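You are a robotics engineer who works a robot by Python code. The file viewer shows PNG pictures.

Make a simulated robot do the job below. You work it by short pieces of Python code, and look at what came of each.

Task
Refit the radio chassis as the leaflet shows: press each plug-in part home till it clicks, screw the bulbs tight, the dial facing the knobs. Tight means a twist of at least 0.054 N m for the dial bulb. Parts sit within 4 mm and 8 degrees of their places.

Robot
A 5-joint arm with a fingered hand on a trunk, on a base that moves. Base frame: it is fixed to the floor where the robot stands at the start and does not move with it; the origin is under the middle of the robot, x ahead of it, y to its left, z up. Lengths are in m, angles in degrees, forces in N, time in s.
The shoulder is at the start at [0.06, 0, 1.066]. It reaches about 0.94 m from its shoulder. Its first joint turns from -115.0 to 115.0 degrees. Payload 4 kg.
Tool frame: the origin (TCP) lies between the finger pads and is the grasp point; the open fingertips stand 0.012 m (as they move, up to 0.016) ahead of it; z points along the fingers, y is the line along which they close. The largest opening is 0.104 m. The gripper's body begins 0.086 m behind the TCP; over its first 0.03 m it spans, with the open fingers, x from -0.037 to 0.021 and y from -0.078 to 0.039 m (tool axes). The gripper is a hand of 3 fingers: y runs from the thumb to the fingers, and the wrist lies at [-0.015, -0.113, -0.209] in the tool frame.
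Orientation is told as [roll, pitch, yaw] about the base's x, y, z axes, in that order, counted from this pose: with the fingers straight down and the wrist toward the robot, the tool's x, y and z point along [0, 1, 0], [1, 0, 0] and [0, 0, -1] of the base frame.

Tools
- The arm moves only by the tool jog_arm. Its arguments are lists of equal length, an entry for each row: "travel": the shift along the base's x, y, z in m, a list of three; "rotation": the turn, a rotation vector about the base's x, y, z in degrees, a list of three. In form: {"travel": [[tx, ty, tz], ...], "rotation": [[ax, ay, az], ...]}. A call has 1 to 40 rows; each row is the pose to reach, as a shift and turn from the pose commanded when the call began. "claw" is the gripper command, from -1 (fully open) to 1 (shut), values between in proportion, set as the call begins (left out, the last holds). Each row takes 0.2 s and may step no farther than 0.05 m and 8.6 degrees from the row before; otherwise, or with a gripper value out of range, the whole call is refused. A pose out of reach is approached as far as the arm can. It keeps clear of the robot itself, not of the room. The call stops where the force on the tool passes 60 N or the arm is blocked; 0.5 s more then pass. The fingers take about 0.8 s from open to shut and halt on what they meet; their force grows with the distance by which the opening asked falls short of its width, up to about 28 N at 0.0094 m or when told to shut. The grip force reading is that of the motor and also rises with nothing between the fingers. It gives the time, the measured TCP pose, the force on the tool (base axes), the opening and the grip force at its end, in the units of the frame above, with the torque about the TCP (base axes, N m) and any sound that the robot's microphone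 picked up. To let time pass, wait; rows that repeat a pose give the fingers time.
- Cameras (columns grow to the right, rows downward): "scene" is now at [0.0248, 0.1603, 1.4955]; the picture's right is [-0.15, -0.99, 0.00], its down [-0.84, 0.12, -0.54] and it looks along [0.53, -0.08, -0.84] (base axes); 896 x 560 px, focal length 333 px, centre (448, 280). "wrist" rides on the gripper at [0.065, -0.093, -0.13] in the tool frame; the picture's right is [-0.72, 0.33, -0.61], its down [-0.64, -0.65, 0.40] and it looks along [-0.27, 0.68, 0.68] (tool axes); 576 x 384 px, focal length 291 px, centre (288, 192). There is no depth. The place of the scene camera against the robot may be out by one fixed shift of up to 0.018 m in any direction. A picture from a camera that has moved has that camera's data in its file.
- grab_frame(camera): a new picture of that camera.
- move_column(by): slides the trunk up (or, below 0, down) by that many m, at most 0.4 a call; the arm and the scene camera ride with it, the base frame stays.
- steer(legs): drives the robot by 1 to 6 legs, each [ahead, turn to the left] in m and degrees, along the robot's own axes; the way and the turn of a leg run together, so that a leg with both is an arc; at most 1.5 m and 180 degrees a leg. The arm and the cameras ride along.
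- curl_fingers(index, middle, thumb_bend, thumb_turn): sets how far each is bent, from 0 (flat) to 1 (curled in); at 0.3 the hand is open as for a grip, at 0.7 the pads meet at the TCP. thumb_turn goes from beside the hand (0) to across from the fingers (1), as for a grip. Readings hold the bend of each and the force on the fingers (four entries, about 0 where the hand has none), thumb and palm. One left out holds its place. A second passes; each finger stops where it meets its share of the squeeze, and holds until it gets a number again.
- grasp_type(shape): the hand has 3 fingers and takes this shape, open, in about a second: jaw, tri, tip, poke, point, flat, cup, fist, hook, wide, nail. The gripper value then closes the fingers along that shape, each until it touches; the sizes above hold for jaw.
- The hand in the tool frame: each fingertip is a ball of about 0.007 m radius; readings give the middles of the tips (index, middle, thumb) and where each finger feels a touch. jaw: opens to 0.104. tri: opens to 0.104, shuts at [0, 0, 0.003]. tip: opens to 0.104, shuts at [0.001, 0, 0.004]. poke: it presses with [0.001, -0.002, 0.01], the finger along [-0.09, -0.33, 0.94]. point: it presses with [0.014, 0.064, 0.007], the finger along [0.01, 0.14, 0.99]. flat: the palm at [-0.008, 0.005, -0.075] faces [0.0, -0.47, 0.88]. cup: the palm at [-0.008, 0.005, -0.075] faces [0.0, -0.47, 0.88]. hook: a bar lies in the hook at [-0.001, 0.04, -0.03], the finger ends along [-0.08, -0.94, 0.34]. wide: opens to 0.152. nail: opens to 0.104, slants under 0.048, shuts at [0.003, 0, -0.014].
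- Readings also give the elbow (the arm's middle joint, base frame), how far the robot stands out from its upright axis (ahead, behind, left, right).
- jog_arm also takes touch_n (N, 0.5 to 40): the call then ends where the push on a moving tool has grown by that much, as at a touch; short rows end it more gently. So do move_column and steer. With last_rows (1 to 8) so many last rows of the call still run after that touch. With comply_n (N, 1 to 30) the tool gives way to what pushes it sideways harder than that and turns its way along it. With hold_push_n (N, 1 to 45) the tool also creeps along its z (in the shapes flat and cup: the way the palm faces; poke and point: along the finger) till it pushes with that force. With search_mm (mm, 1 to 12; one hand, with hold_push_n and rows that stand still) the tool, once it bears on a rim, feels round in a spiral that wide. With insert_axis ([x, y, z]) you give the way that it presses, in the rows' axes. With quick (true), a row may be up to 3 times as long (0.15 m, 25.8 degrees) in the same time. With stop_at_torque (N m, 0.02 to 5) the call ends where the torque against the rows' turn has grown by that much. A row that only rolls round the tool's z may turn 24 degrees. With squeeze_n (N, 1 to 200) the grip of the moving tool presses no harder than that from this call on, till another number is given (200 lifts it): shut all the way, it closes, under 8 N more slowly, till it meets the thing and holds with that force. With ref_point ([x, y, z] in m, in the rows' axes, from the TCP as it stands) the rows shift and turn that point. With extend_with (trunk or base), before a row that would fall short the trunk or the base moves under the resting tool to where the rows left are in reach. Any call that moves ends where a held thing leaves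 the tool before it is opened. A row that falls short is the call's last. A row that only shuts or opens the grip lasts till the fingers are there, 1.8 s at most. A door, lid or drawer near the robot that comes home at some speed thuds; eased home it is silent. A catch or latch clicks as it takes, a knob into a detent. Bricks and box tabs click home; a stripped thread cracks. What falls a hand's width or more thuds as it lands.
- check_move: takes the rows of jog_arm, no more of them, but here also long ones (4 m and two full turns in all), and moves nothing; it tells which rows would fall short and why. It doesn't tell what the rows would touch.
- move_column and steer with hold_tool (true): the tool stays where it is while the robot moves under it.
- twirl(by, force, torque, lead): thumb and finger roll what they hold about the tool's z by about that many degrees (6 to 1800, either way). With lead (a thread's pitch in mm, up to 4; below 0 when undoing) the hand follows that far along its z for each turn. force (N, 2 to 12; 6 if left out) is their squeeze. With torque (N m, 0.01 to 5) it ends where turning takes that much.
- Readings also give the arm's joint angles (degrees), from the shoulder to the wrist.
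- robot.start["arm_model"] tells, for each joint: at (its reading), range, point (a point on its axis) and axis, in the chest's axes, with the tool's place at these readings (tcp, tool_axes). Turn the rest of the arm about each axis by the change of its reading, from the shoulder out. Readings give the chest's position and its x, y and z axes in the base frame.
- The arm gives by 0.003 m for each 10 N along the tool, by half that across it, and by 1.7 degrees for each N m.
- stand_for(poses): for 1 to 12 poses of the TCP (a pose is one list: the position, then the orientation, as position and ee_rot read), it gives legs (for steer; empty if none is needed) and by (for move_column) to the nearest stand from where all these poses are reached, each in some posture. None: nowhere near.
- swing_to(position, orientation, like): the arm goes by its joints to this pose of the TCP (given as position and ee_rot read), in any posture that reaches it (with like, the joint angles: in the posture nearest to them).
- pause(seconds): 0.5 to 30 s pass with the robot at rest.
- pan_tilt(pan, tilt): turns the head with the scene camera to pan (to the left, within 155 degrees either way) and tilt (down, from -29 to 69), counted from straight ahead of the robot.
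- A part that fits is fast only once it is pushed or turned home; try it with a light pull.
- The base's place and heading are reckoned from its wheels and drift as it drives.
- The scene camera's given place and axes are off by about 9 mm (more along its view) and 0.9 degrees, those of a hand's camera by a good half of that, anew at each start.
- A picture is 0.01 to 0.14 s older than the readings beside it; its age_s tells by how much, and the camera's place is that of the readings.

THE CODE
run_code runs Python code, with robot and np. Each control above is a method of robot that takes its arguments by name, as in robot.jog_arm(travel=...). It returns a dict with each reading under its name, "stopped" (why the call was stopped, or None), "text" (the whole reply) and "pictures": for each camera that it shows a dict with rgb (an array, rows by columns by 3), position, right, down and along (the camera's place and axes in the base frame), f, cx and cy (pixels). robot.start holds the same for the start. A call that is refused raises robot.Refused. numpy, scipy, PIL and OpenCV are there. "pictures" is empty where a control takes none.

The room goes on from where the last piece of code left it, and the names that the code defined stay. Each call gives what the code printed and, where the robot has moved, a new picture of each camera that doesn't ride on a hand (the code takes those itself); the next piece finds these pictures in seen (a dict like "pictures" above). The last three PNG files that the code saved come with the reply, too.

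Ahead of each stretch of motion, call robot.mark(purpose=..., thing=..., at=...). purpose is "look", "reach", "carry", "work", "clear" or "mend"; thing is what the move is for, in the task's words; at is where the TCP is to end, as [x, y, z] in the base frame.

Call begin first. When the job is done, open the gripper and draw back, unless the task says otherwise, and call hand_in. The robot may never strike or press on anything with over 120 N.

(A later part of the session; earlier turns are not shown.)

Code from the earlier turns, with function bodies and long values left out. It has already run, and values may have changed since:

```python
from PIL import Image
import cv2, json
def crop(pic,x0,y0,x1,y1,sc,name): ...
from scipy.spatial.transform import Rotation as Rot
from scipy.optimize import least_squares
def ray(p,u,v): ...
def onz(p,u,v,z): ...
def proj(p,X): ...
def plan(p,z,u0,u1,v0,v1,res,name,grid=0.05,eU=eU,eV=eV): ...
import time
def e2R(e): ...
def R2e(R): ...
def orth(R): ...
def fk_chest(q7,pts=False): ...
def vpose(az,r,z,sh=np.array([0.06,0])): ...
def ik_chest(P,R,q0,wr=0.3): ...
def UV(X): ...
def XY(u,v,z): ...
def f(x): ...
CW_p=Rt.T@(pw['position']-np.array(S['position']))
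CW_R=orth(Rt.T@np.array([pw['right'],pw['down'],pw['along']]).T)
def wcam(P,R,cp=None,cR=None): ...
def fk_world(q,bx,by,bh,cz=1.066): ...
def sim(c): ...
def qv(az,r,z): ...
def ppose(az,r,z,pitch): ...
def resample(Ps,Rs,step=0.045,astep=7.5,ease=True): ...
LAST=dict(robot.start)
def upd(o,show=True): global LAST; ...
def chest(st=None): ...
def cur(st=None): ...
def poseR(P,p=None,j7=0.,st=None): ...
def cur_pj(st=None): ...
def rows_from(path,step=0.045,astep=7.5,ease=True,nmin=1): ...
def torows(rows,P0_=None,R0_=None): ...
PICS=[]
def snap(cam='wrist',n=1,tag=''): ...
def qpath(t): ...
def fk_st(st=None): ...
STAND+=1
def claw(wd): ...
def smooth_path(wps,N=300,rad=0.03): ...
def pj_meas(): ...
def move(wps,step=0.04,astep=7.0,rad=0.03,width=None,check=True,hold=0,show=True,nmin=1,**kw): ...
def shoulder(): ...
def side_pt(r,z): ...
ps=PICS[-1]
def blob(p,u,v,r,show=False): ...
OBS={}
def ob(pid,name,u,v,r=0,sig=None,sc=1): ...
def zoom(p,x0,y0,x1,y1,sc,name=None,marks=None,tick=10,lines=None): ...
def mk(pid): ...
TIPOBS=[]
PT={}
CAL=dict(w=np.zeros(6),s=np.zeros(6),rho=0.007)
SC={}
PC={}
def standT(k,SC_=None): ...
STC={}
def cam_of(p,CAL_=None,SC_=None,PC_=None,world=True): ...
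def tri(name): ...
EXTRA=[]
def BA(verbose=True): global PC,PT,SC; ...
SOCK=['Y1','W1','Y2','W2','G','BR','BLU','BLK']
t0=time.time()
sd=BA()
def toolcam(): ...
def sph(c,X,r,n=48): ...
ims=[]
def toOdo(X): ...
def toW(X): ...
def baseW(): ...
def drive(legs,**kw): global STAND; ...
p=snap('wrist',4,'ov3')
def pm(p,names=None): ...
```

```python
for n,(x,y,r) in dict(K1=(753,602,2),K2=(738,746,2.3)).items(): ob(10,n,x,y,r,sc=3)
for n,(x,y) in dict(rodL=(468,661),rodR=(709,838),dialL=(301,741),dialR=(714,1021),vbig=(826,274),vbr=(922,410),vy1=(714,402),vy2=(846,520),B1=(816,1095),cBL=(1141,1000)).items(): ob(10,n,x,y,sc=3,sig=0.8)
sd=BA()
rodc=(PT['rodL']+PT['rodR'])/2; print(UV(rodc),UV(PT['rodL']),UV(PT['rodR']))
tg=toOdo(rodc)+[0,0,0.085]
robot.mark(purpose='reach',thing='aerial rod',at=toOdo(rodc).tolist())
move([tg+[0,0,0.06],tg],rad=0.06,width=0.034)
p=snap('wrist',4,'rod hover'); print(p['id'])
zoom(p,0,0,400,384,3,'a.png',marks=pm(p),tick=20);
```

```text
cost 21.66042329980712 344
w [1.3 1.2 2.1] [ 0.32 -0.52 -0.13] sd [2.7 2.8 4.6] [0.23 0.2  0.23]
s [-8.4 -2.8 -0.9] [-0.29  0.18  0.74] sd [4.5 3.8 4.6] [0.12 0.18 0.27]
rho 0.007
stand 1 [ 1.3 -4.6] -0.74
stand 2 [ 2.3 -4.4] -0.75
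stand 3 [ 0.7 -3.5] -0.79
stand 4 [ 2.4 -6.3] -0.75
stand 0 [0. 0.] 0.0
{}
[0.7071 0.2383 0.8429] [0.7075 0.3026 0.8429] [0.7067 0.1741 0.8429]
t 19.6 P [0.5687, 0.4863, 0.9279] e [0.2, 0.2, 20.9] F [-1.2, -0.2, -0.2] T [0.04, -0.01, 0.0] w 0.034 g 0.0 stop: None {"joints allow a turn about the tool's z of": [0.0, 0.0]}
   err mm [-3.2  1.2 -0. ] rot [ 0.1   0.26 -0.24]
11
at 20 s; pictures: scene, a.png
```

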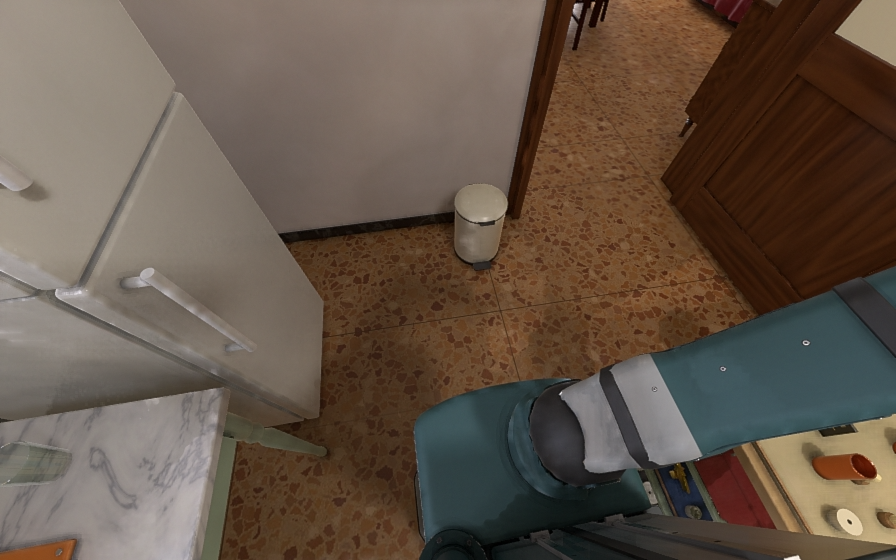

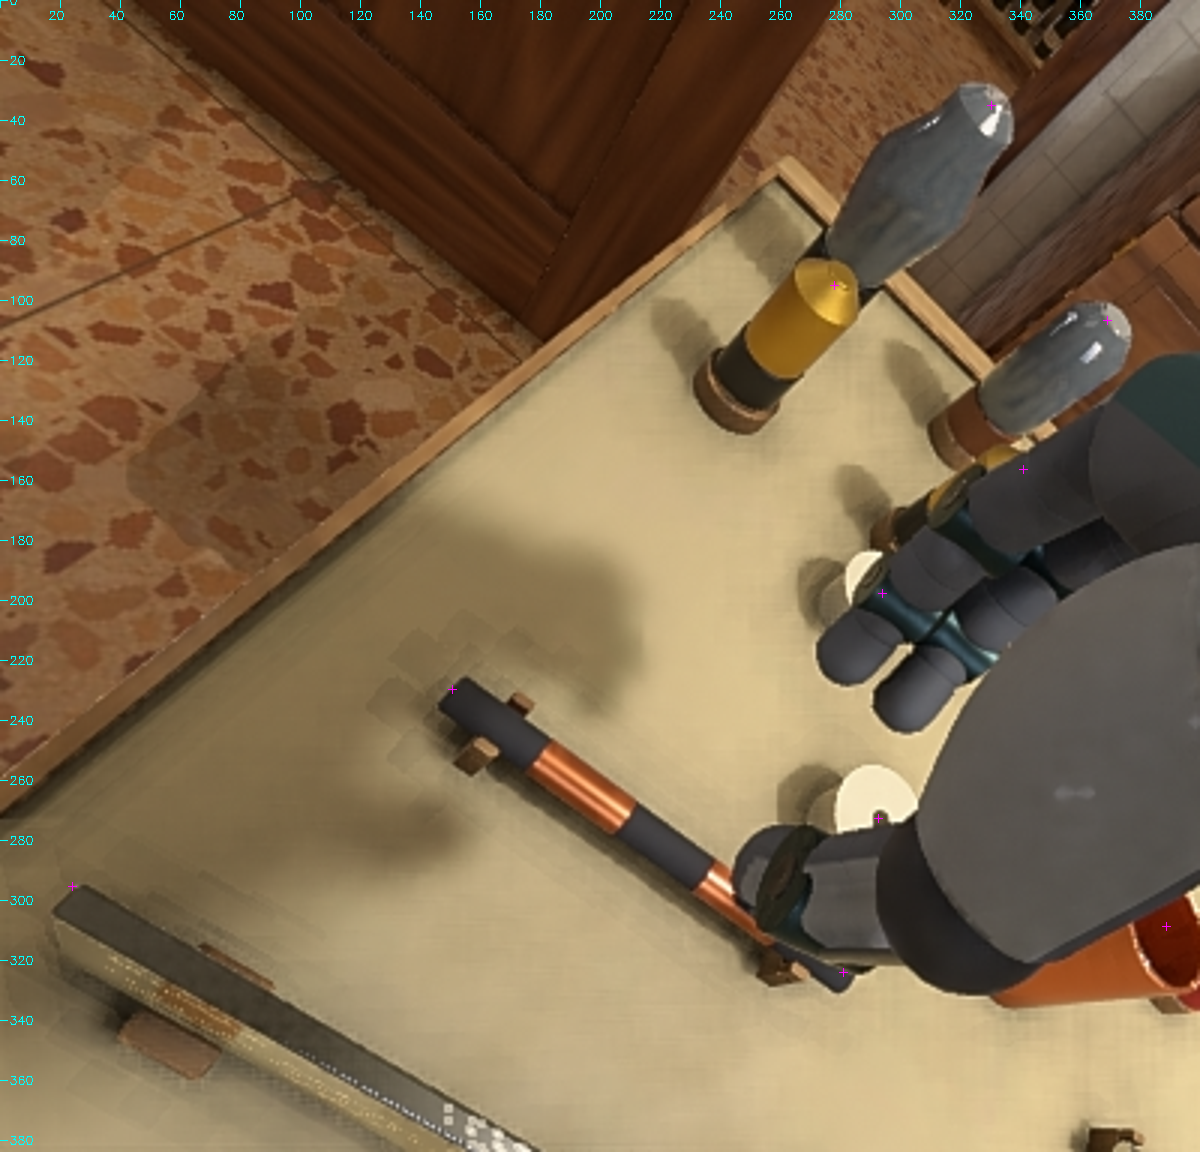

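```python
def pose_from_pic(p):
    A=orth(np.array([p['right'],p['down'],p['along']]).T); R=A@CW_R.T; return p['position']-R@CW_p,R
Pp,Rp=pose_from_pic(PICS[11]); print(Pp-cur()[0],Rot.from_matrix(Rp@cur()[1].T).as_rotvec(degrees=True))
for i in(3,5,6,8,10):
    Pp,Rp=pose_from_pic(PICS[i]); print(i,(Pp-cur(PICS[i]['st'])[0])*1000,Rot.from_matrix(Rp@cur(PICS[i]['st'])[1].T).as_rotvec(degrees=True),1000*(fk_st(PICS[i]['st'])[0]-cur(PICS[i]['st'])[0]))
for n,(x,y) in dict(rodL=(453,692),dialL=(66,897),vbig=(993,104),vbr=(1111,318),vy1=(838,284)).items(): ob(11,n,x,y,sc=3,sig=1.0)
ob(11,'K2',880,818,sc=3,sig=0.6)
sd=BA()
from scipy.ndimage import map_coordinates,gaussian_filter
def edge_find(rgb,pts,nrm,k=3.0):
    im=rgb.astype(float); s=np.arange(-k-1,k+1.01,0.25)
    xy=pts[:,None,:]+nrm[:,None,:]*s[None,:,None]-0.5
    tg=np.c_[-nrm[:,1],nrm[:,0]]
    pr=0
    for dt in(-0.7,0,0.7):
        q=xy+tg[:,None,:]*dt
        pr=pr+np.stack([map_coordinates(im[...,c],[q[...,1],q[...,0]],order=1,mode='nearest') for c in range(3)],-1)/3
    g=np.linalg.norm(pr[:,6:]-pr[:,:-6],axis=2); sc=s[3:-3]
    g=g*np.exp(-0.5*(sc/(1.5*k))**2)
    j=g.argmax(1); out=np.zeros(len(pts)); gm=g.max(1)
    for i in range(len(pts)):
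        wv=np.clip(g[i]-0.6*gm[i],0,None)*(abs(sc-sc[j[i]])<1.3); out[i]=(wv*sc).sum()/max(wv.sum(),1e-9)
    ok=(gm>12)&(abs(out)<k)&(pts[:,0]>2)&(pts[:,1]>2)&(pts[:,0]<rgb.shape[1]-2)&(pts[:,1]<rgb.shape[0]-2)
    return pts+nrm*out[:,None],ok
def cyl_sil(c,A,B,r,ts,r2=None):
    """silhouette sample points and normals of a cylinder (or cone) from A to B"""
    A=np.asarray(A);B=np.asarray(B); a=(B-A)/np.linalg.norm(B-A); ts=np.asarray(ts)
    d=c['position']-A; d=d-a*(d@a); L=np.linalg.norm(d); d/=L; e=np.cross(a,d)
    rs=r+(0 if r2 is None else (r2-r))*ts
    P_=[];N_=[]
    for sg in(1,-1):
        def f(t,rs): return proj(c,A+t[:,None]*(B-A)+rs[:,None]*((rs/L)[:,None]*d+sg*np.sqrt(1-(rs/L)**2)[:,None]*e))
        p_=f(ts,rs); t_=f(ts+1e-3,rs+(0 if r2 is None else (r2-r))*1e-3)-p_; t_/=np.linalg.norm(t_,axis=1,keepdims=True)
        P_.append(p_); N_.append(np.c_[-t_[:,1],t_[:,0]])
    return np.vstack(P_),np.vstack(N_)
def circ(c,C,r,ang,n=(0,0,1)):
    """circle samples; ang in degrees from the side nearest the camera"""
    n=np.asarray(n,float); d=c['position']-C; d=d-n*(d@n); d/=np.linalg.norm(d); e=np.cross(n,d); t=np.radians(np.asarray(ang,float))[:,None]
    p_=proj(c,C+r*(np.cos(t)*d+np.sin(t)*e)); t=t+1e-3
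    t_=proj(c,C+r*(np.cos(t)*d+np.sin(t)*e))-p_; t_/=np.linalg.norm(t_,axis=1,keepdims=True)
    return p_,np.c_[-t_[:,1],t_[:,0]]
def seg(c,A,B,n=12,m=0.1):
    t=np.linspace(m,1-m,n)[:,None]; p_=proj(c,np.asarray(A)+t*(np.asarray(B)-np.asarray(A))); t_=p_[-1]-p_[0]; t_/=np.linalg.norm(t_)
    return p_,np.tile([-t_[1],t_[0]],(n,1))
def cat(*L): return np.vstack([l[0] for l in L]),np.vstack([l[1] for l in L])
def handmask(p):
    """True where the hand hides the room"""
    if p['cam']!='wrist': return np.zeros(p['rgb'].shape[:2],bool)
    m=np.zeros((384,576),np.uint8); tc=toolcam(); T=np.array(p['st']['fingertips'])
    cv2.fillPoly(m,[np.int32([[576,140],[400,112],[365,130],[362,178],[335,200],[312,235],[300,272],[290,290],[295,325],[330,336],[430,280],[470,384],[576,384]])],1)
    for t,b,r in((T[0],(375,150),0.0095),(T[1],(385,175),0.0095),(T[2],(320,300),0.0125)):
        uv=proj(tc,t); rr=291*r/((t-tc['position'])@tc['along'])
        cv2.line(m,(int(uv[0]-2),int(uv[1]+1)),b,1,int(2*rr))
    return m>0
def efit(model,x0,cams,prior=None,ks=(4,2.5,1.5),masks=None,sig=0.4):
    """model(x,cam,i)->(pts,normals); returns x, and the edge points used"""
    x=np.array(x0,float); xp=x.copy()
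    for k in ks:
        D=[]
        for i,c in enumerate(cams):
            p_,n_=model(x,c,i); e,ok=edge_find(c['rgb'],p_,n_,k)
            if masks is not None and masks[i] is not None:
                ii=np.clip(p_.astype(int),0,[c['rgb'].shape[1]-1,c['rgb'].shape[0]-1]); ok&=~masks[i][ii[:,1],ii[:,0]]
            D.append((e,n_,ok))
        def f(x):
            r=[(((model(x,c,i)[0]-D[i][0])*D[i][1]).sum(1)*D[i][2])/sig for i,c in enumerate(cams)]
            r=np.concatenate(r); r=r/np.sqrt(np.sqrt(1+(r/1.5)**2)*np.sqrt(1+(r/5)**2))
            return np.r_[r,(x-xp)/np.asarray(prior)] if prior is not None else r
        s=least_squares(f,x,x_scale=0.001); x=s.x
    n=sum(d[2].sum() for d in D); sd=np.sqrt(np.diag(np.linalg.pinv(s.jac.T@s.jac)))
    print('  efit n',n,'rms px %.2f'%(sig*np.sqrt(2*s.cost/max(n,1))),'x',x,'sd mm',(sd*1000).round(2))
    return x,D
def showfit(model,x,cams,D,name,pad=12,H=500):
    ims=[]
    for i,c in enumerate(cams):
        p_,_=model(x,c,i); lo=np.floor(p_.min(0)-pad); hi=np.ceil(p_.max(0)+pad); sc=min(H/(hi[1]-lo[1]),700/(hi[0]-lo[0]))
        im=zoom(c,lo[0],lo[1],hi[0],hi[1],sc,tick=0)
        for q,ok in zip(p_,D[i][2]): cv2.circle(im,tuple(np.round(((q-lo)*sc-0.5)*16).astype(int).tolist()),20,(0,255,0) if ok else (255,0,255),-1,cv2.LINE_AA,4)
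        o=np.zeros((H,im.shape[1],3),np.uint8); o[:min(H,im.shape[0])]=im[:H]; ims.append(o)
    im=np.hstack(ims)
    if name: Image.fromarray(im).save(name)
    return im
def rodm(x,c,i):
    A=XY(x[0]+x[3]*0.064,x[1]+0.064,x[2]); B=XY(x[0]-x[3]*0.064,x[1]-0.064,x[2]); a=(A-B)/np.linalg.norm(A-B)
    ts=np.r_[np.linspace(0.02,0.07,3),np.linspace(0.16,0.2,2),np.linspace(0.44,0.56,8),np.linspace(0.8,0.84,2),np.linspace(0.93,0.98,3)]
    return cat(cyl_sil(c,A,B,x[4],ts),circ(c,A+a*x[5],x[4],[-50,-25,0,25,50],a) if (c['position']-A)@a<0 else circ(c,A+a*x[5],x[4],[130,155,180,205,230],a),circ(c,B-a*x[5],x[4],[-50,-25,0,25,50],a) if (c['position']-B)@a>0 else circ(c,B-a*x[5],x[4],[130,155,180,205,230],a))
pp=[PICS[i] for i in(8,10,11)]; cams=[cam_of(p) for p in pp]
x,D=efit(rodm,[*UV((PT['rodL']+PT['rodR'])/2),0.006,0.0045,0.0],cams,[0.005,0.005,0.003,0.03,0.002,0.003],masks=[handmask(p) for p in pp])
showfit(rodm,x,cams,D,'a.png'); ROD=x
```

```text
[ 0.0031  0.0007 -0.0006] [ 0.0292 -0.0736  0.1052]
3 [ 0.7672 -0.3415  0.9076] [-0.0123 -0.0591 -0.1538] [ 1.0278  0.414  -0.649 ]
5 [1.0086 0.6333 0.7602] [0.0942 0.0374 0.0295] [ 0.3065 -0.2422 -0.3377]
6 [2.0541 0.5995 1.3116] [-0.0046 -0.1198  0.0102] [1.1381 0.1533 0.8815]
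8 [1.7457 0.3998 1.5459] [0.0151 0.0656 0.0233] [-0.5345  0.7497  1.322 ]
10 [1.0635 1.6553 0.4592] [ 0.0198  0.0139 -0.0442] [ 0.5328  0.7225 -0.1065]
cost 22.98650818130416 362
w [1.3 1.9 0.7] [ 0.29 -0.53 -0.14] sd [2.7 2.7 4.1] [0.21 0.18 0.21]
s [-6.5 -3.   0.7] [-0.29  0.19  0.76] sd [3.6 3.7 4. ] [0.12 0.17 0.25]
rho 0.007
stand 1 [ 0.8 -5.8] -0.74
stand 2 [ 1.6 -6.5] -0.76
stand 3 [ 0.1 -6.1] -0.8
stand 4 [ 1.9 -9.2] -0.8
stand 0 [0. 0.] 0.0
{}
  efit n 98 rms px 0.26 x [0.7028 0.2354 0.8452 0.0096 0.005  0.0003] sd mm [0.14 0.09 0.31 1.31 0.05 0.09]
at 20 s; pictures: a.png
```

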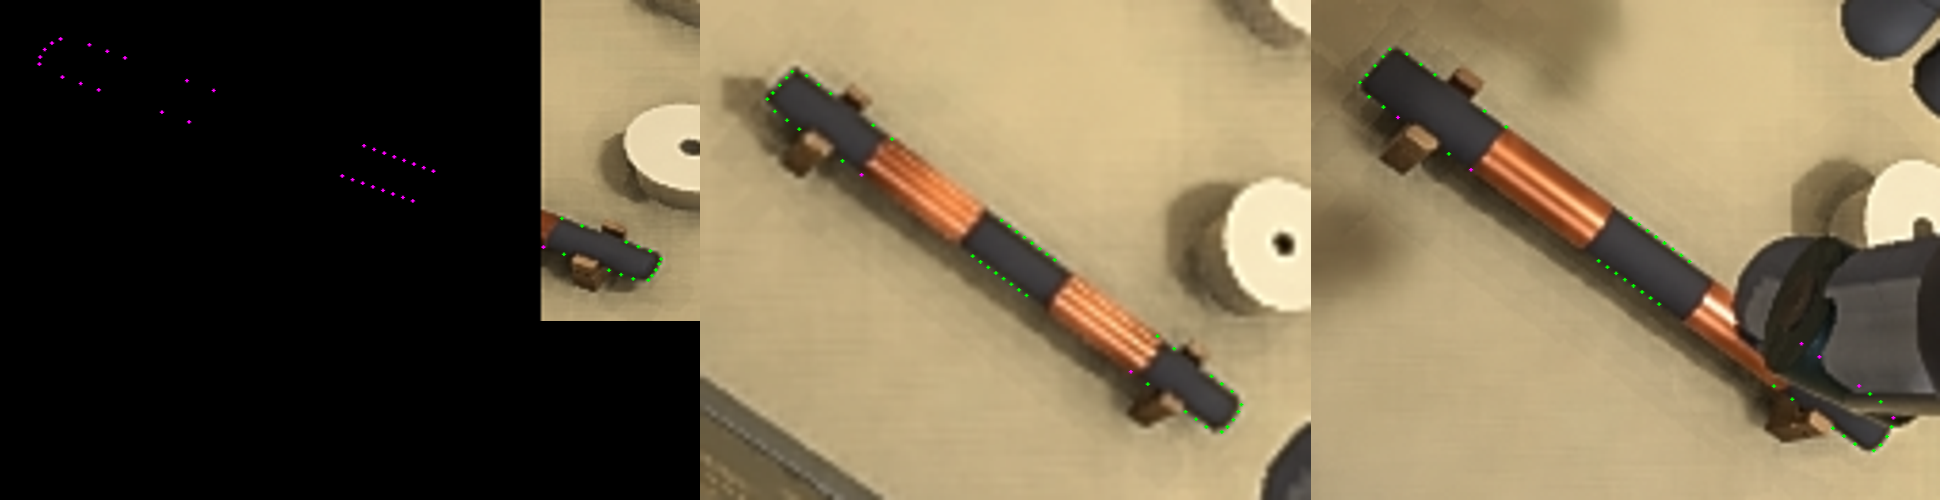

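```python
offs=[]
for i in(3,5,6,8,10):
    P_,R_=cur(PICS[i]['st']); offs.append(R_.T@(PICS[i]['position']-P_))
print(np.array(offs)); CW_p=np.mean(offs,0); print(CW_p)
_snap0=snap
def snap(cam='wrist',n=3,tag=''):
    p=_snap0(cam,n,tag)
    if cam=='wrist':
        P_,R_=pose_from_pic(p); d=P_-np.array(LAST['position'])
        LAST['position']=P_.tolist(); LAST['ee_rot']=R2e(R_).tolist(); p['dP']=d
    return p
p=snap(tag='rod hover b'); print(p['dP'],p['position']-PICS[11]['position'])
rodc=XY(*ROD[:3])
tg=toOdo(rodc)+[0,0,0.002]
move([tg+[0,0,0.03],tg],step=0.025,rad=0.02)
p=snap(tag='rod pre'); print(p['id'],p['dP'],1000*(cur()[0]-tg))
c=cam_of(p)
zoom(p,130,130,370,350,4.5,'a.png',tick=20,marks=[tuple(q) for q in rodm(ROD,c,0)[0]]);
```

```text
[[ 0.0654 -0.0924 -0.1305]
 [ 0.0659 -0.0928 -0.1312]
 [ 0.066  -0.092  -0.1314]
 [ 0.0653 -0.0917 -0.1319]
 [ 0.0662 -0.092  -0.1307]]
[ 0.0658 -0.0922 -0.1311]
[ 0.002  -0.0005 -0.0015] [0. 0. 0.]
t 21.3 P [0.5716, 0.4823, 0.8495] e [-0.1, -0.1, 21.1] F [0.3, -0.1, 0.5] T [-0.02, 0.03, 0.01] w 0.034 g 0.0 stop: None {"joints allow a turn about the tool's z of": [0.0, 0.0]}
   err mm [ 2.4 -1.9  2.3] rot [-0.07 -0.13 -0.05]
13 [-0.0004 -0.0003 -0.0005] [ 2.0481 -2.193   1.7719]
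at 21 s; pictures: scene, a.png
```

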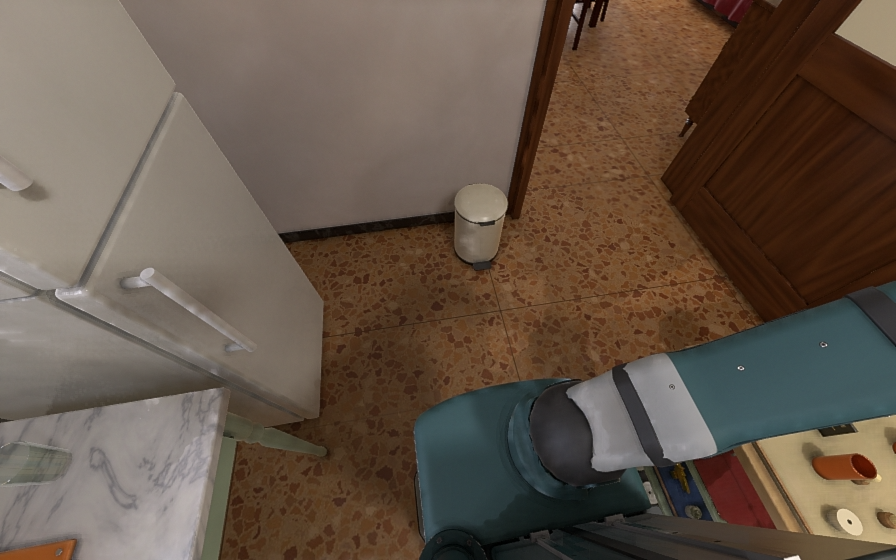

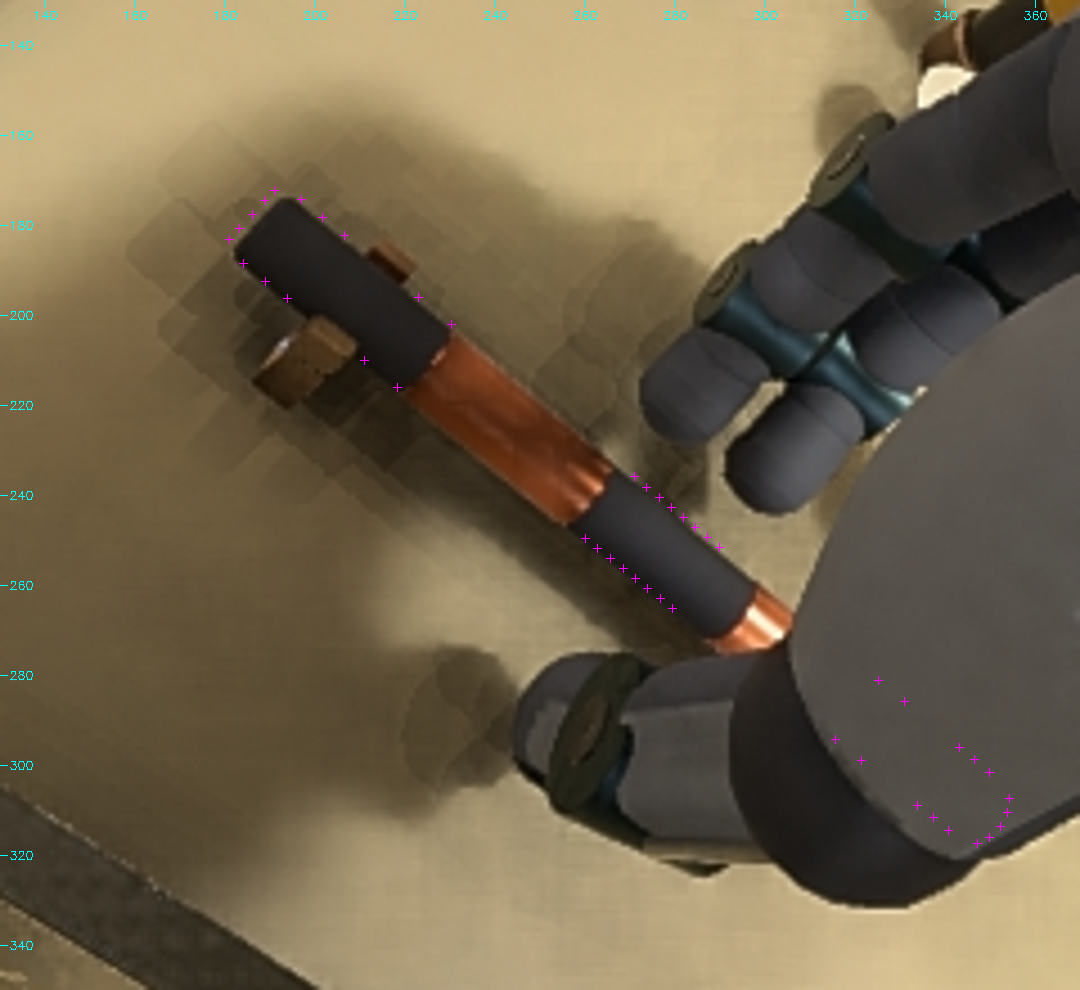

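```python
def grip(sq,shift=(0,0,0),n=2,**kw):
    o=upd(robot.jog_arm(travel=[list(map(float,shift))]*n,rotation=[[0,0,0]]*n,claw=1,squeeze_n=sq,**kw))
    print('   fingers',o['finger forces'],o['fingertips'],{k:v for k,v in o.items() if 'touch' in k or 'sound' in k}); return o
o=grip(24,shift=XY(-0.001,0,-0.0015))
print(o['text'])
p=snap(tag='rod gripped'); print(p['id'],p['dP'])
c=cam_of(p)
zoom(p,130,130,370,350,4.5,'a.png',tick=20,marks=[tuple(q) for q in rodm(ROD,c,0)[0]]);
```

```text
t 22.1 P [0.5695, 0.4827, 0.8478] e [-0.1, 0.0, 21.1] F [0.8, 0.7, -0.2] T [-0.01, -0.03, -0.01] w 0.0175 g 0.1 stop: None {"joints allow a turn about the tool's z of": [0.0, 0.0]}
   fingers [0.3, 0.1, 0.1, 0.0, 0.1, 0.0] [[0.0062, 0.0138, 0.0031], [-0.011, 0.0157, 0.005], [0.0003, -0.0171, 0.0032]] {}
time_s: 22.1
position: [0.5695, 0.4827, 0.8478]
ee_rot: [-0.1, 0.0, 21.1]
force: [0.8, 0.7, -0.2]
wrist_torque: [-0.01, -0.03, -0.01]
width: 0.0175
grip_force: 0.1
shape: jaw
bend: [0.65, 0.64, 0.62, 1.0]
finger forces: [0.3, 0.1, 0.1, 0.0, 0.1, 0.0]
fingertips: [[0.0062, 0.0138, 0.0031], [-0.011, 0.0157, 0.005], [0.0003, -0.0171, 0.0032]]
joint angles: [89.8, 36.7, 0.0, 105.2, 0.0, 1.1, -0.2]
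elbow: [0.2382, 0.3392, 1.3138]
joints allow a turn about the tool's z of: [0.0, 0.0]
trunk travel left (down, up): [-0.577, 0.413]
robot x, y, heading: [0.0389, 0.1973, 110.6]
stands out: [0.286, 0.286, 0.326, 0.65]
chest position: [0.0414, 0.1995, 1.0638]
chest axes: [[-0.3542, 0.9352, 0.0], [-0.9352, -0.3542, 0.0001], [0.0001, 0.0, 1.0]]
head pan, tilt: [-8.5, 57.7]
14 [ 0.0004 -0.0004 -0.0009]
at 23 s; pictures: scene, a.png
```

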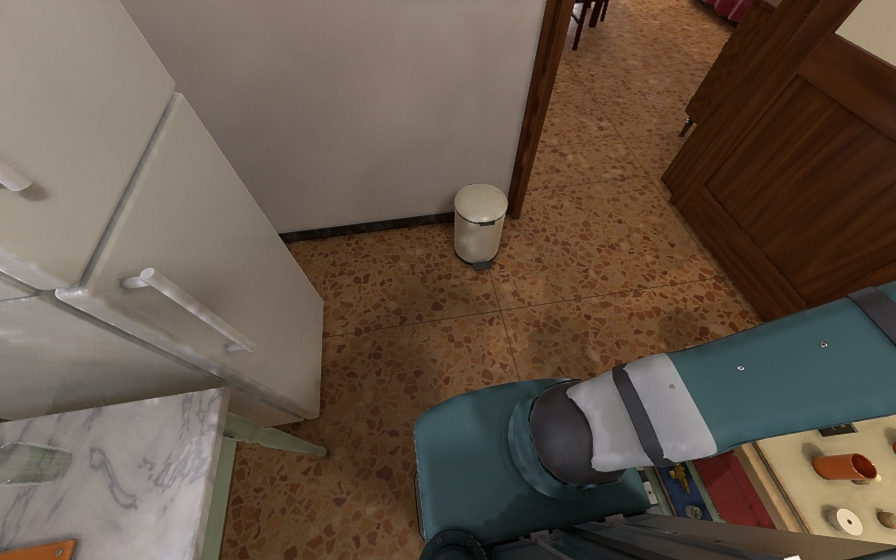

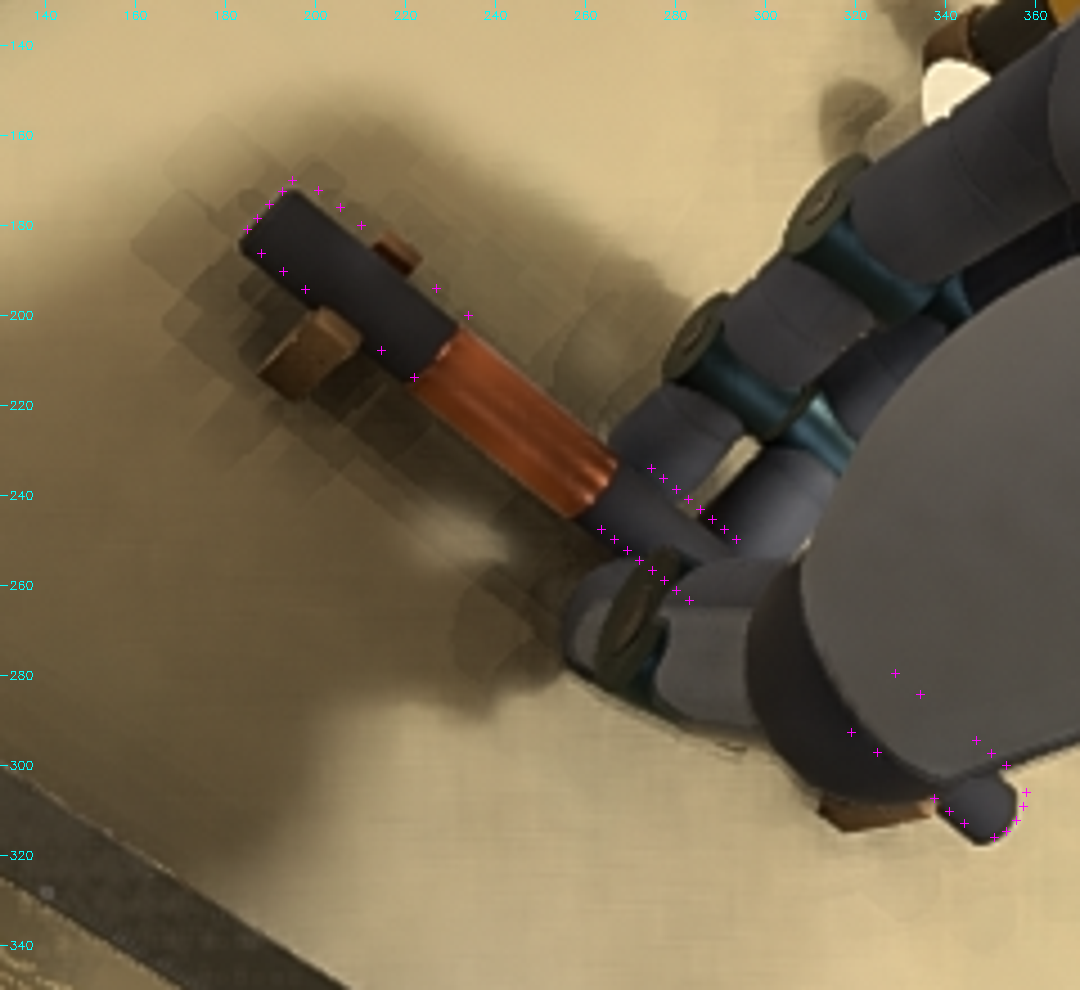

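```python
p=snap(tag='rod gripped2'); print(p['id'],p['dP'])
P_,R_=cur()
robot.mark(purpose='carry',thing='aerial rod',at=toOdo(XY(0.745,-0.165,0.93)).tolist())
o=move([P_+[0,0,0.025]],step=0.01)
print(o['finger forces'],o['fingertips'])
p=snap(tag='rod lifted'); print(p['id'],p['dP'])
zoom(p,130,130,370,350,4.5,'a.png',tick=20);
ims=[zoom(PICS[6],135,100,290,195,8,tick=10)]
Image.fromarray(np.vstack(ims)).save('b.png')
```

```text
15 [0. 0. 0.]
t 24.0 P [0.5702, 0.4825, 0.873] e [-0.1, 0.0, 21.1] F [0.9, 0.2, 0.0] T [0.02, 0.02, -0.01] w 0.0063 g 23.9 stop: None {'touch': [[0.0069, 0.005, 0.0026], [-0.0113, 0.0072, 0.0028], [0.0002, -0.0028, 0.0028]], "joints allow a turn about the tool's z of": [0.0, 0.0]}
   err mm [0.3 0.2 1.1] rot [-0.1  -0.04  0.15]
[13.8, 8.0, 0.1, 0.0, 21.8, 0.1] [[0.007, 0.0098, 0.0043], [-0.012, 0.0115, 0.0044], [0.0, -0.0078, 0.0023]]
16 [-0.0009  0.0006 -0.0018]
at 24 s; pictures: scene, a.png, b.png
```

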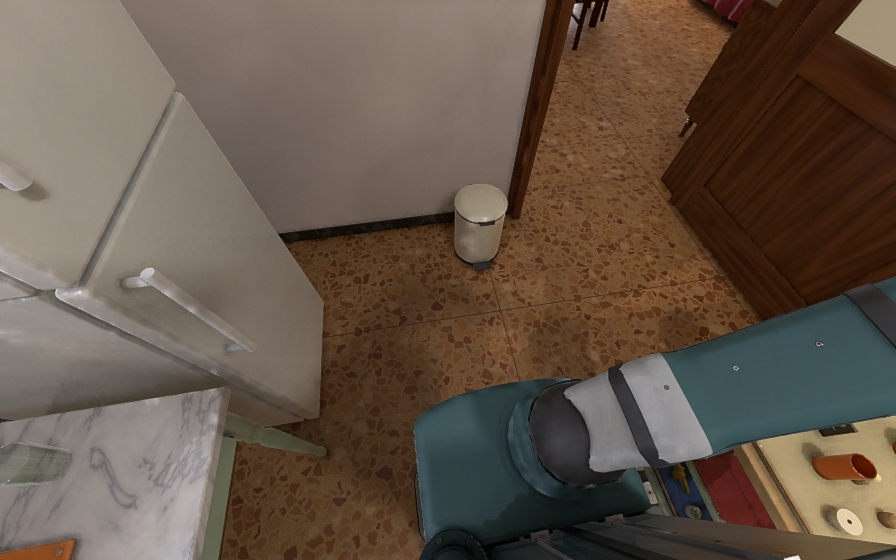

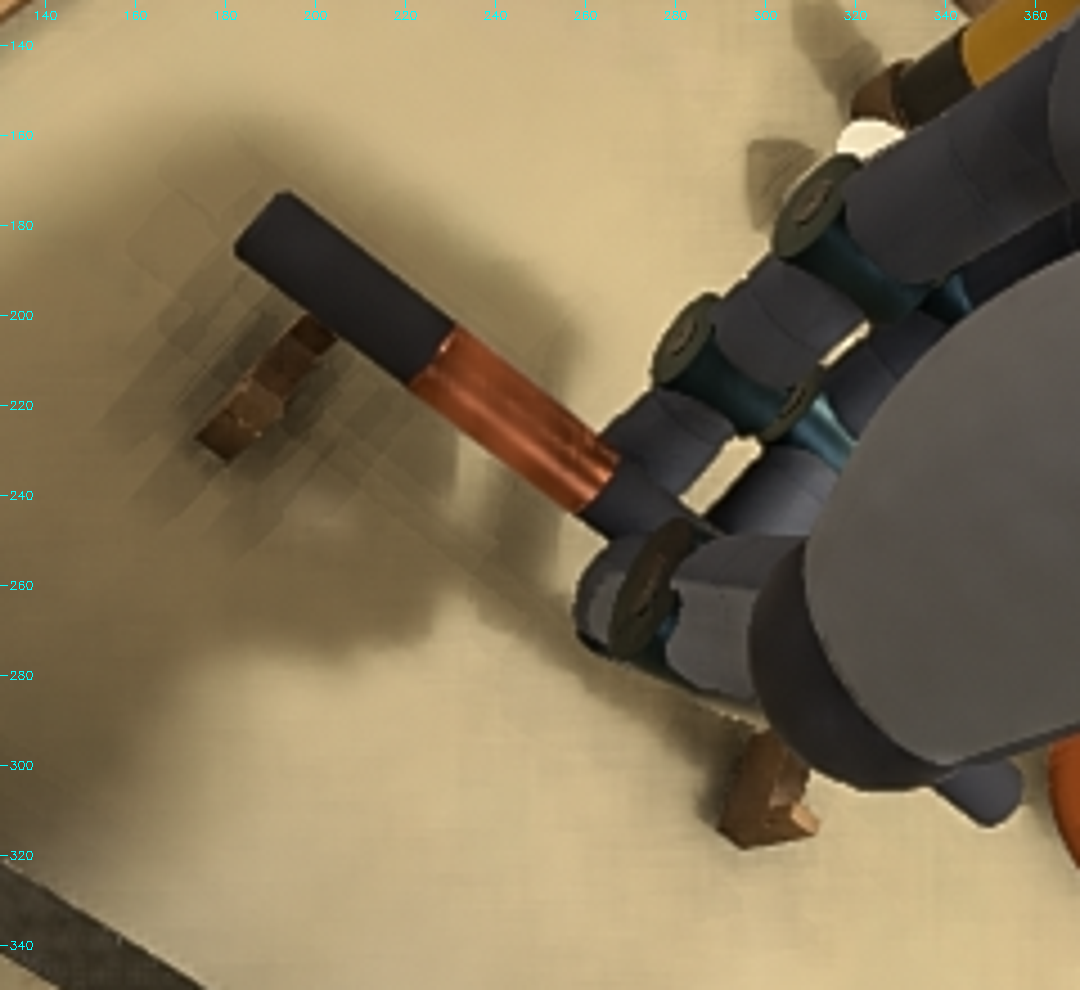

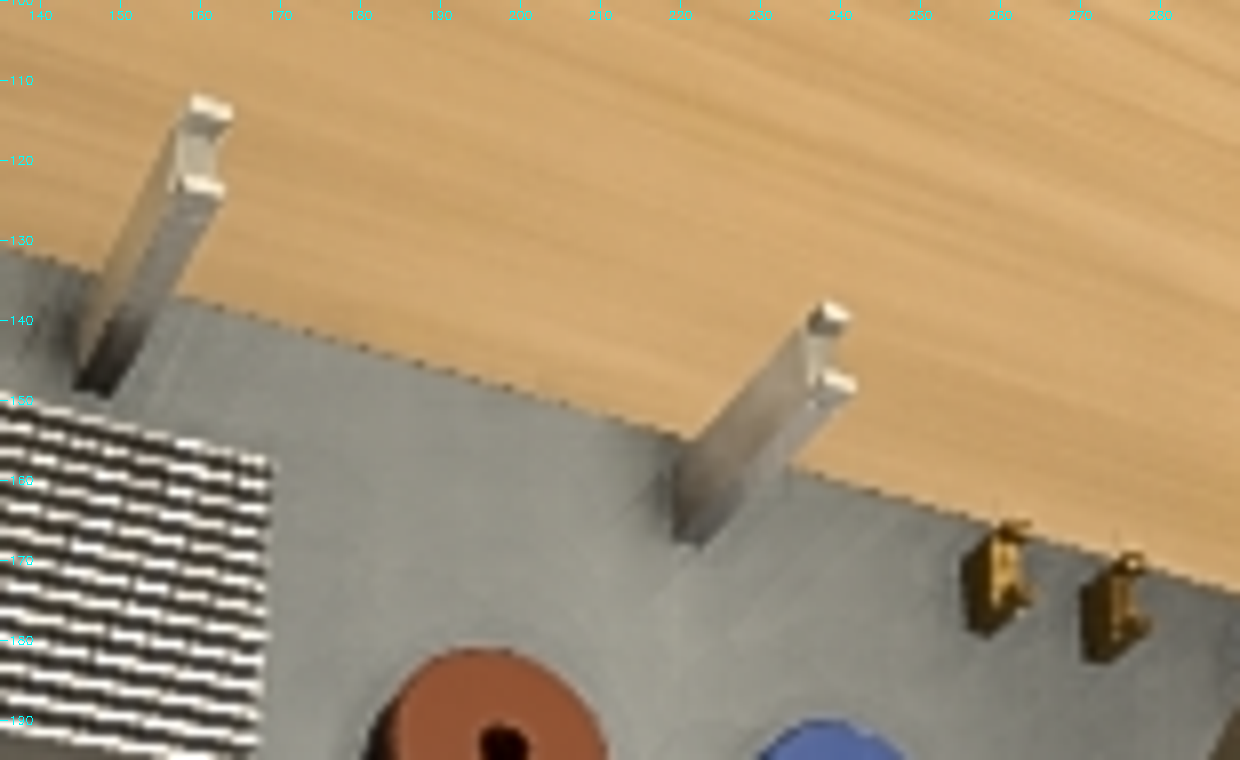

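```python
def tcam(p):
    c=toolcam(); c['rgb']=p['rgb']; return c
def rodt(x,c,i):
    a=np.array([1,x[3],x[4]]); a/=np.linalg.norm(a); A=x[:3]+a*0.0643; B=x[:3]-a*0.0643
    ts=np.r_[np.linspace(0.02,0.2,10),np.linspace(0.955,0.985,3)]
    S1=cyl_sil(c,A,B,0.005,ts); S2=cyl_sil(c,A,B,0.005,[0.43,0.45]); 
    return cat(S1,S2,circ(c,A,0.005,[-50,-25,0,25,50],a) if (c['position']-A)@a<0 else circ(c,A,0.005,[130,155,180,205,230],a),circ(c,B,0.005,[-50,-25,0,25,50],a),circ(c,x[:3]+a*0.012,0.0054,[-40,-20,0,20,40],a))
cams=[tcam(PICS[16])]
x,D=efit(rodt,[0.002,0.0012,0.0028,0,0],cams,[0.004,0.002,0.002,0.05,0.03]); showfit(rodt,x,cams,D,'a.png',H=700); RODT=x
c6=cam_of(PICS[6]); zc=PT['cFL'][2]; print('chassis top',zc)
for n,(u,v) in dict(pLf=(161.5,113.25),pLn=(160,123.1),pRf=(238.9,138.9),pRn=(239.5,147.75)).items(): ob(6,n,u,v,sig=0.4)
for n,(x_,y_) in dict(pLf=(854,448),pLn=(850,460),pRf=(1048,522),pRn=(1045,535)).items(): ob(4,n,530+x_/4,95+y_/4,sig=0.7)
for n,(x_,y_) in dict(pLf=(114,240),pLn=(123,256),pRf=(317,166),pRn=(330,183)).items(): ob(0,n,390+x_/6,125+y_/6,sig=0.6)
EXTRA.append(lambda X,S_,C:np.array([X[n][2]-X['pLf'][2] for n in('pLn','pRf','pRn')])/0.0002)
sd=BA()
for n in('pLf','pLn','pRf','pRn','cFL','cFR','cBL'): print(n,UV(PT[n]))
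c6=cam_of(PICS[6]); zc=PT['cFL'][2]
print(UV(onz(c6,146.6,149,zc)),UV(onz(c6,221,167.9,zc)))
```

```text
efit n 41 rms px 0.19 x [ 0.0022  0.0006  0.0034 -0.0131  0.0185] sd mm [0.09 0.19 0.27 2.93 4.16]
chassis top 0.8695554414322927
cost 24.665172958325865 389
w [1.3 1.9 0.8] [ 0.28 -0.53 -0.14] sd [2.7 2.7 4.1] [0.21 0.18 0.21]
s [-6.6 -3.1  0.7] [-0.29  0.19  0.76] sd [3.6 3.7 4. ] [0.12 0.17 0.25]
rho 0.007
stand 1 [ 0.8 -5.7] -0.75
stand 2 [ 1.6 -6.5] -0.76
stand 3 [ 0.1 -6. ] -0.81
stand 4 [ 1.9 -9.1] -0.81
stand 0 [0. 0.] 0.0
{}
pLf [ 0.7554 -0.1179  0.9236]
pLn [ 0.7413 -0.117   0.9236]
pRf [ 0.7529 -0.2176  0.9235]
pRn [ 0.7388 -0.2174  0.9236]
cFL [ 0.5443 -0.0838  0.8696]
cFR [ 0.5363 -0.4004  0.8696]
cBL [ 0.7619 -0.0885  0.8696]
[ 0.7395 -0.1171  0.8696] [ 0.7368 -0.2173  0.8696]
at 24 s; pictures: a.png
```

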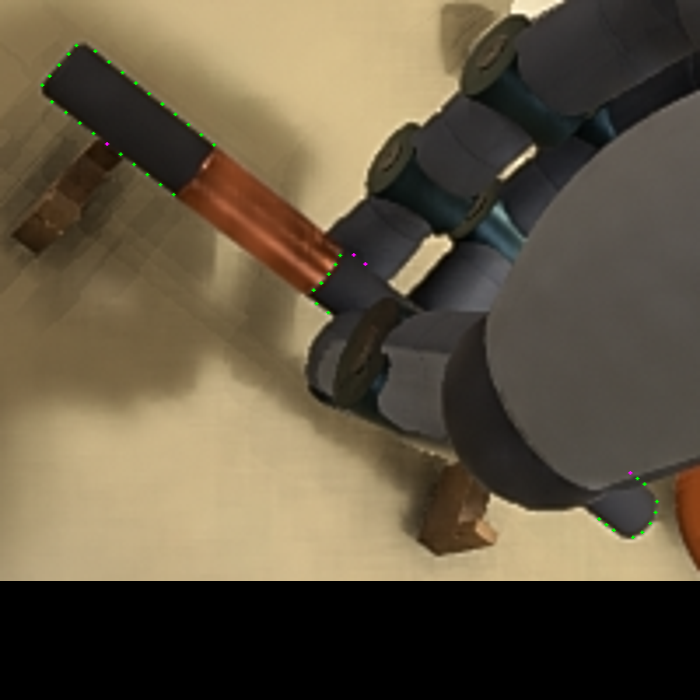

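```python
def lane_to(Pw,az):
    """distance to drive ahead so that the upright tool at world point Pw has this azimuth (deg, bench frame)"""
    b,h=baseW(); h=np.radians(h); a=np.radians(az); T=UV(Pw)[:2]
    hd=np.array([np.cos(h),np.sin(h)]); x=np.array([-np.sin(a),np.cos(a)])
    return float((x@(T-b[:2]-0.06*hd)-0.015)/(x@hd))
postc=np.mean([PT[n] for n in('pLf','pLn','pRf','pRn')],0)
dd=lane_to(postc-XY(0,0.0022,0),-2.2); print(dd,baseW())
P_,R_=cur(); tg=side_pt(0.635,0.975)
move([[P_[0],P_[1],0.95],tg],rad=0.05)
drive([[dd,0]])
p=snap(tag='rod over posts'); print(p['id'],p['dP'])
zoom(p,0,0,400,384,3,'a.png',marks=pm(p),tick=20);
```

```text
-0.3829987420353153 (array([0.1075, 0.163 , 1.0638]), np.float64(89.33403294699258))
t 25.5 P [0.6101, 0.4937, 0.9769] e [0.0, 0.1, 20.6] F [0.6, 0.1, -0.2] T [0.0, 0.01, 0.02] w 0.0062 g 23.8 stop: None {'touch': [[0.0064, 0.0064, 0.0028], [-0.0106, 0.007, 0.0022], [0.0, -0.0033, 0.0026]], "joints allow a turn about the tool's z of": [0.0, 0.0]}
   err mm [ 1.4 -0.8  1.9] rot [-0.04  0.09 -0.13]
t 28.0 P [0.749, 0.1347, 0.9765] e [0.0, 0.1, 20.6] F [-0.3, 0.2, -0.8] T [0.02, 0.0, -0.04] w 0.0063 g 23.8 stop: None {'touch': [[0.0041, 0.0061, 0.0039], [-0.0114, 0.0059, 0.0027], [-0.0016, -0.0027, 0.0032]]}
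   base [ 0.1053 -0.2225  1.0634] 89.25423463268845
17 [-0.0008 -0.0011 -0.0014]
at 28 s; pictures: scene, a.png
```

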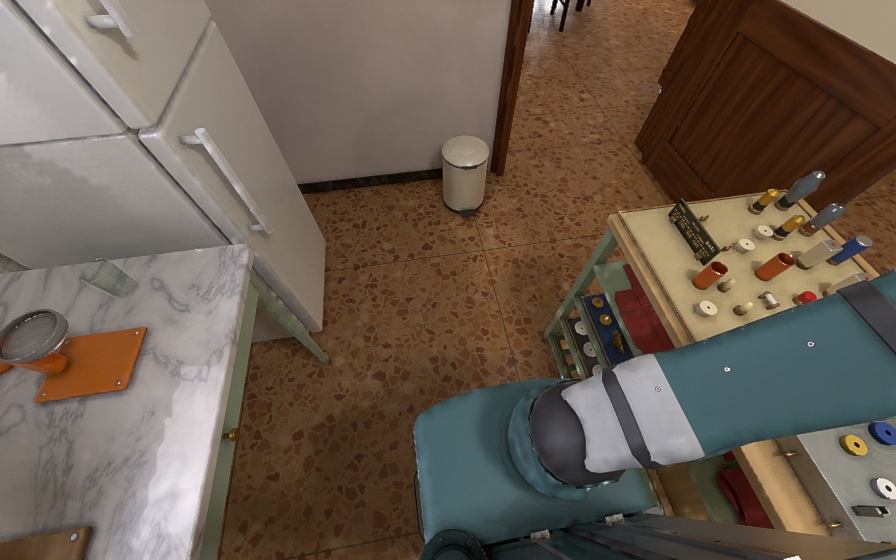

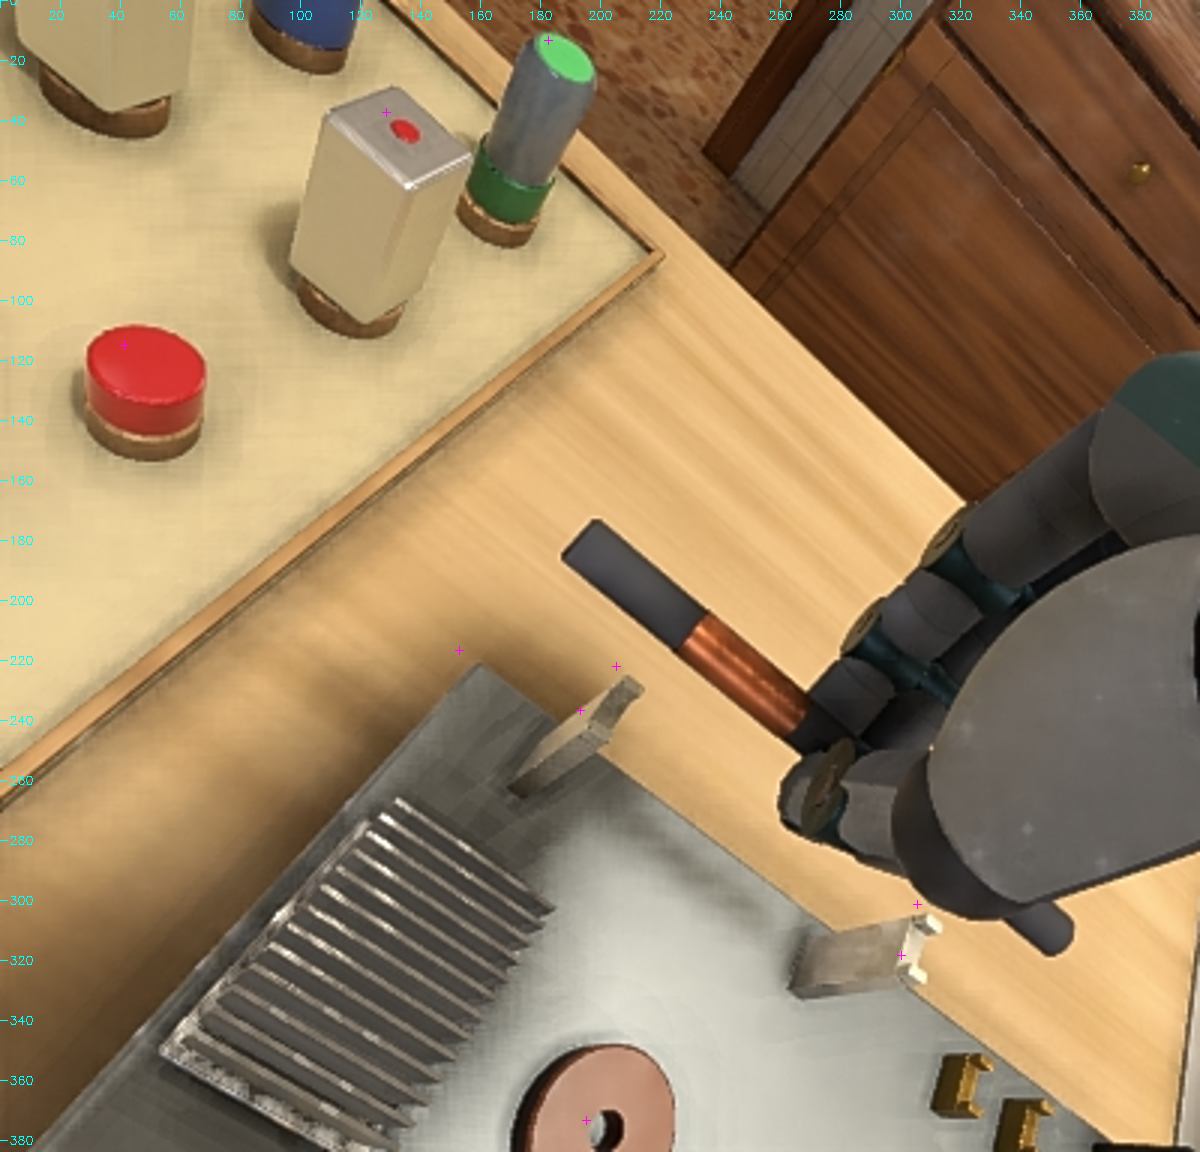

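```python
p=PICS[17]
a=zoom(p,150,212,230,275,10,tick=10); b=zoom(p,256,292,360,384,10,tick=10)
Image.fromarray(a).save('a.png'); Image.fromarray(b).save('b.png')
cams=[tcam(p)]
x,D=efit(rodt,RODT-[0.002,0,0,0,0],cams,[0.004,0.0007,0.0007,0.05,0.03]); showfit(rodt,x,cams,D,'c.png',H=700); print(LAST['fingertips'])
```

```text
efit n 45 rms px 0.17 x [0.0001 0.0004 0.0036 0.0179 0.009 ] sd mm [0.09 0.18 0.25 2.85 4.  ]
[[0.0042, 0.0098, 0.0031], [-0.012, 0.0115, 0.0044], [-0.0015, -0.0072, 0.0016]]
at 28 s; pictures: a.png, b.png, c.png
```

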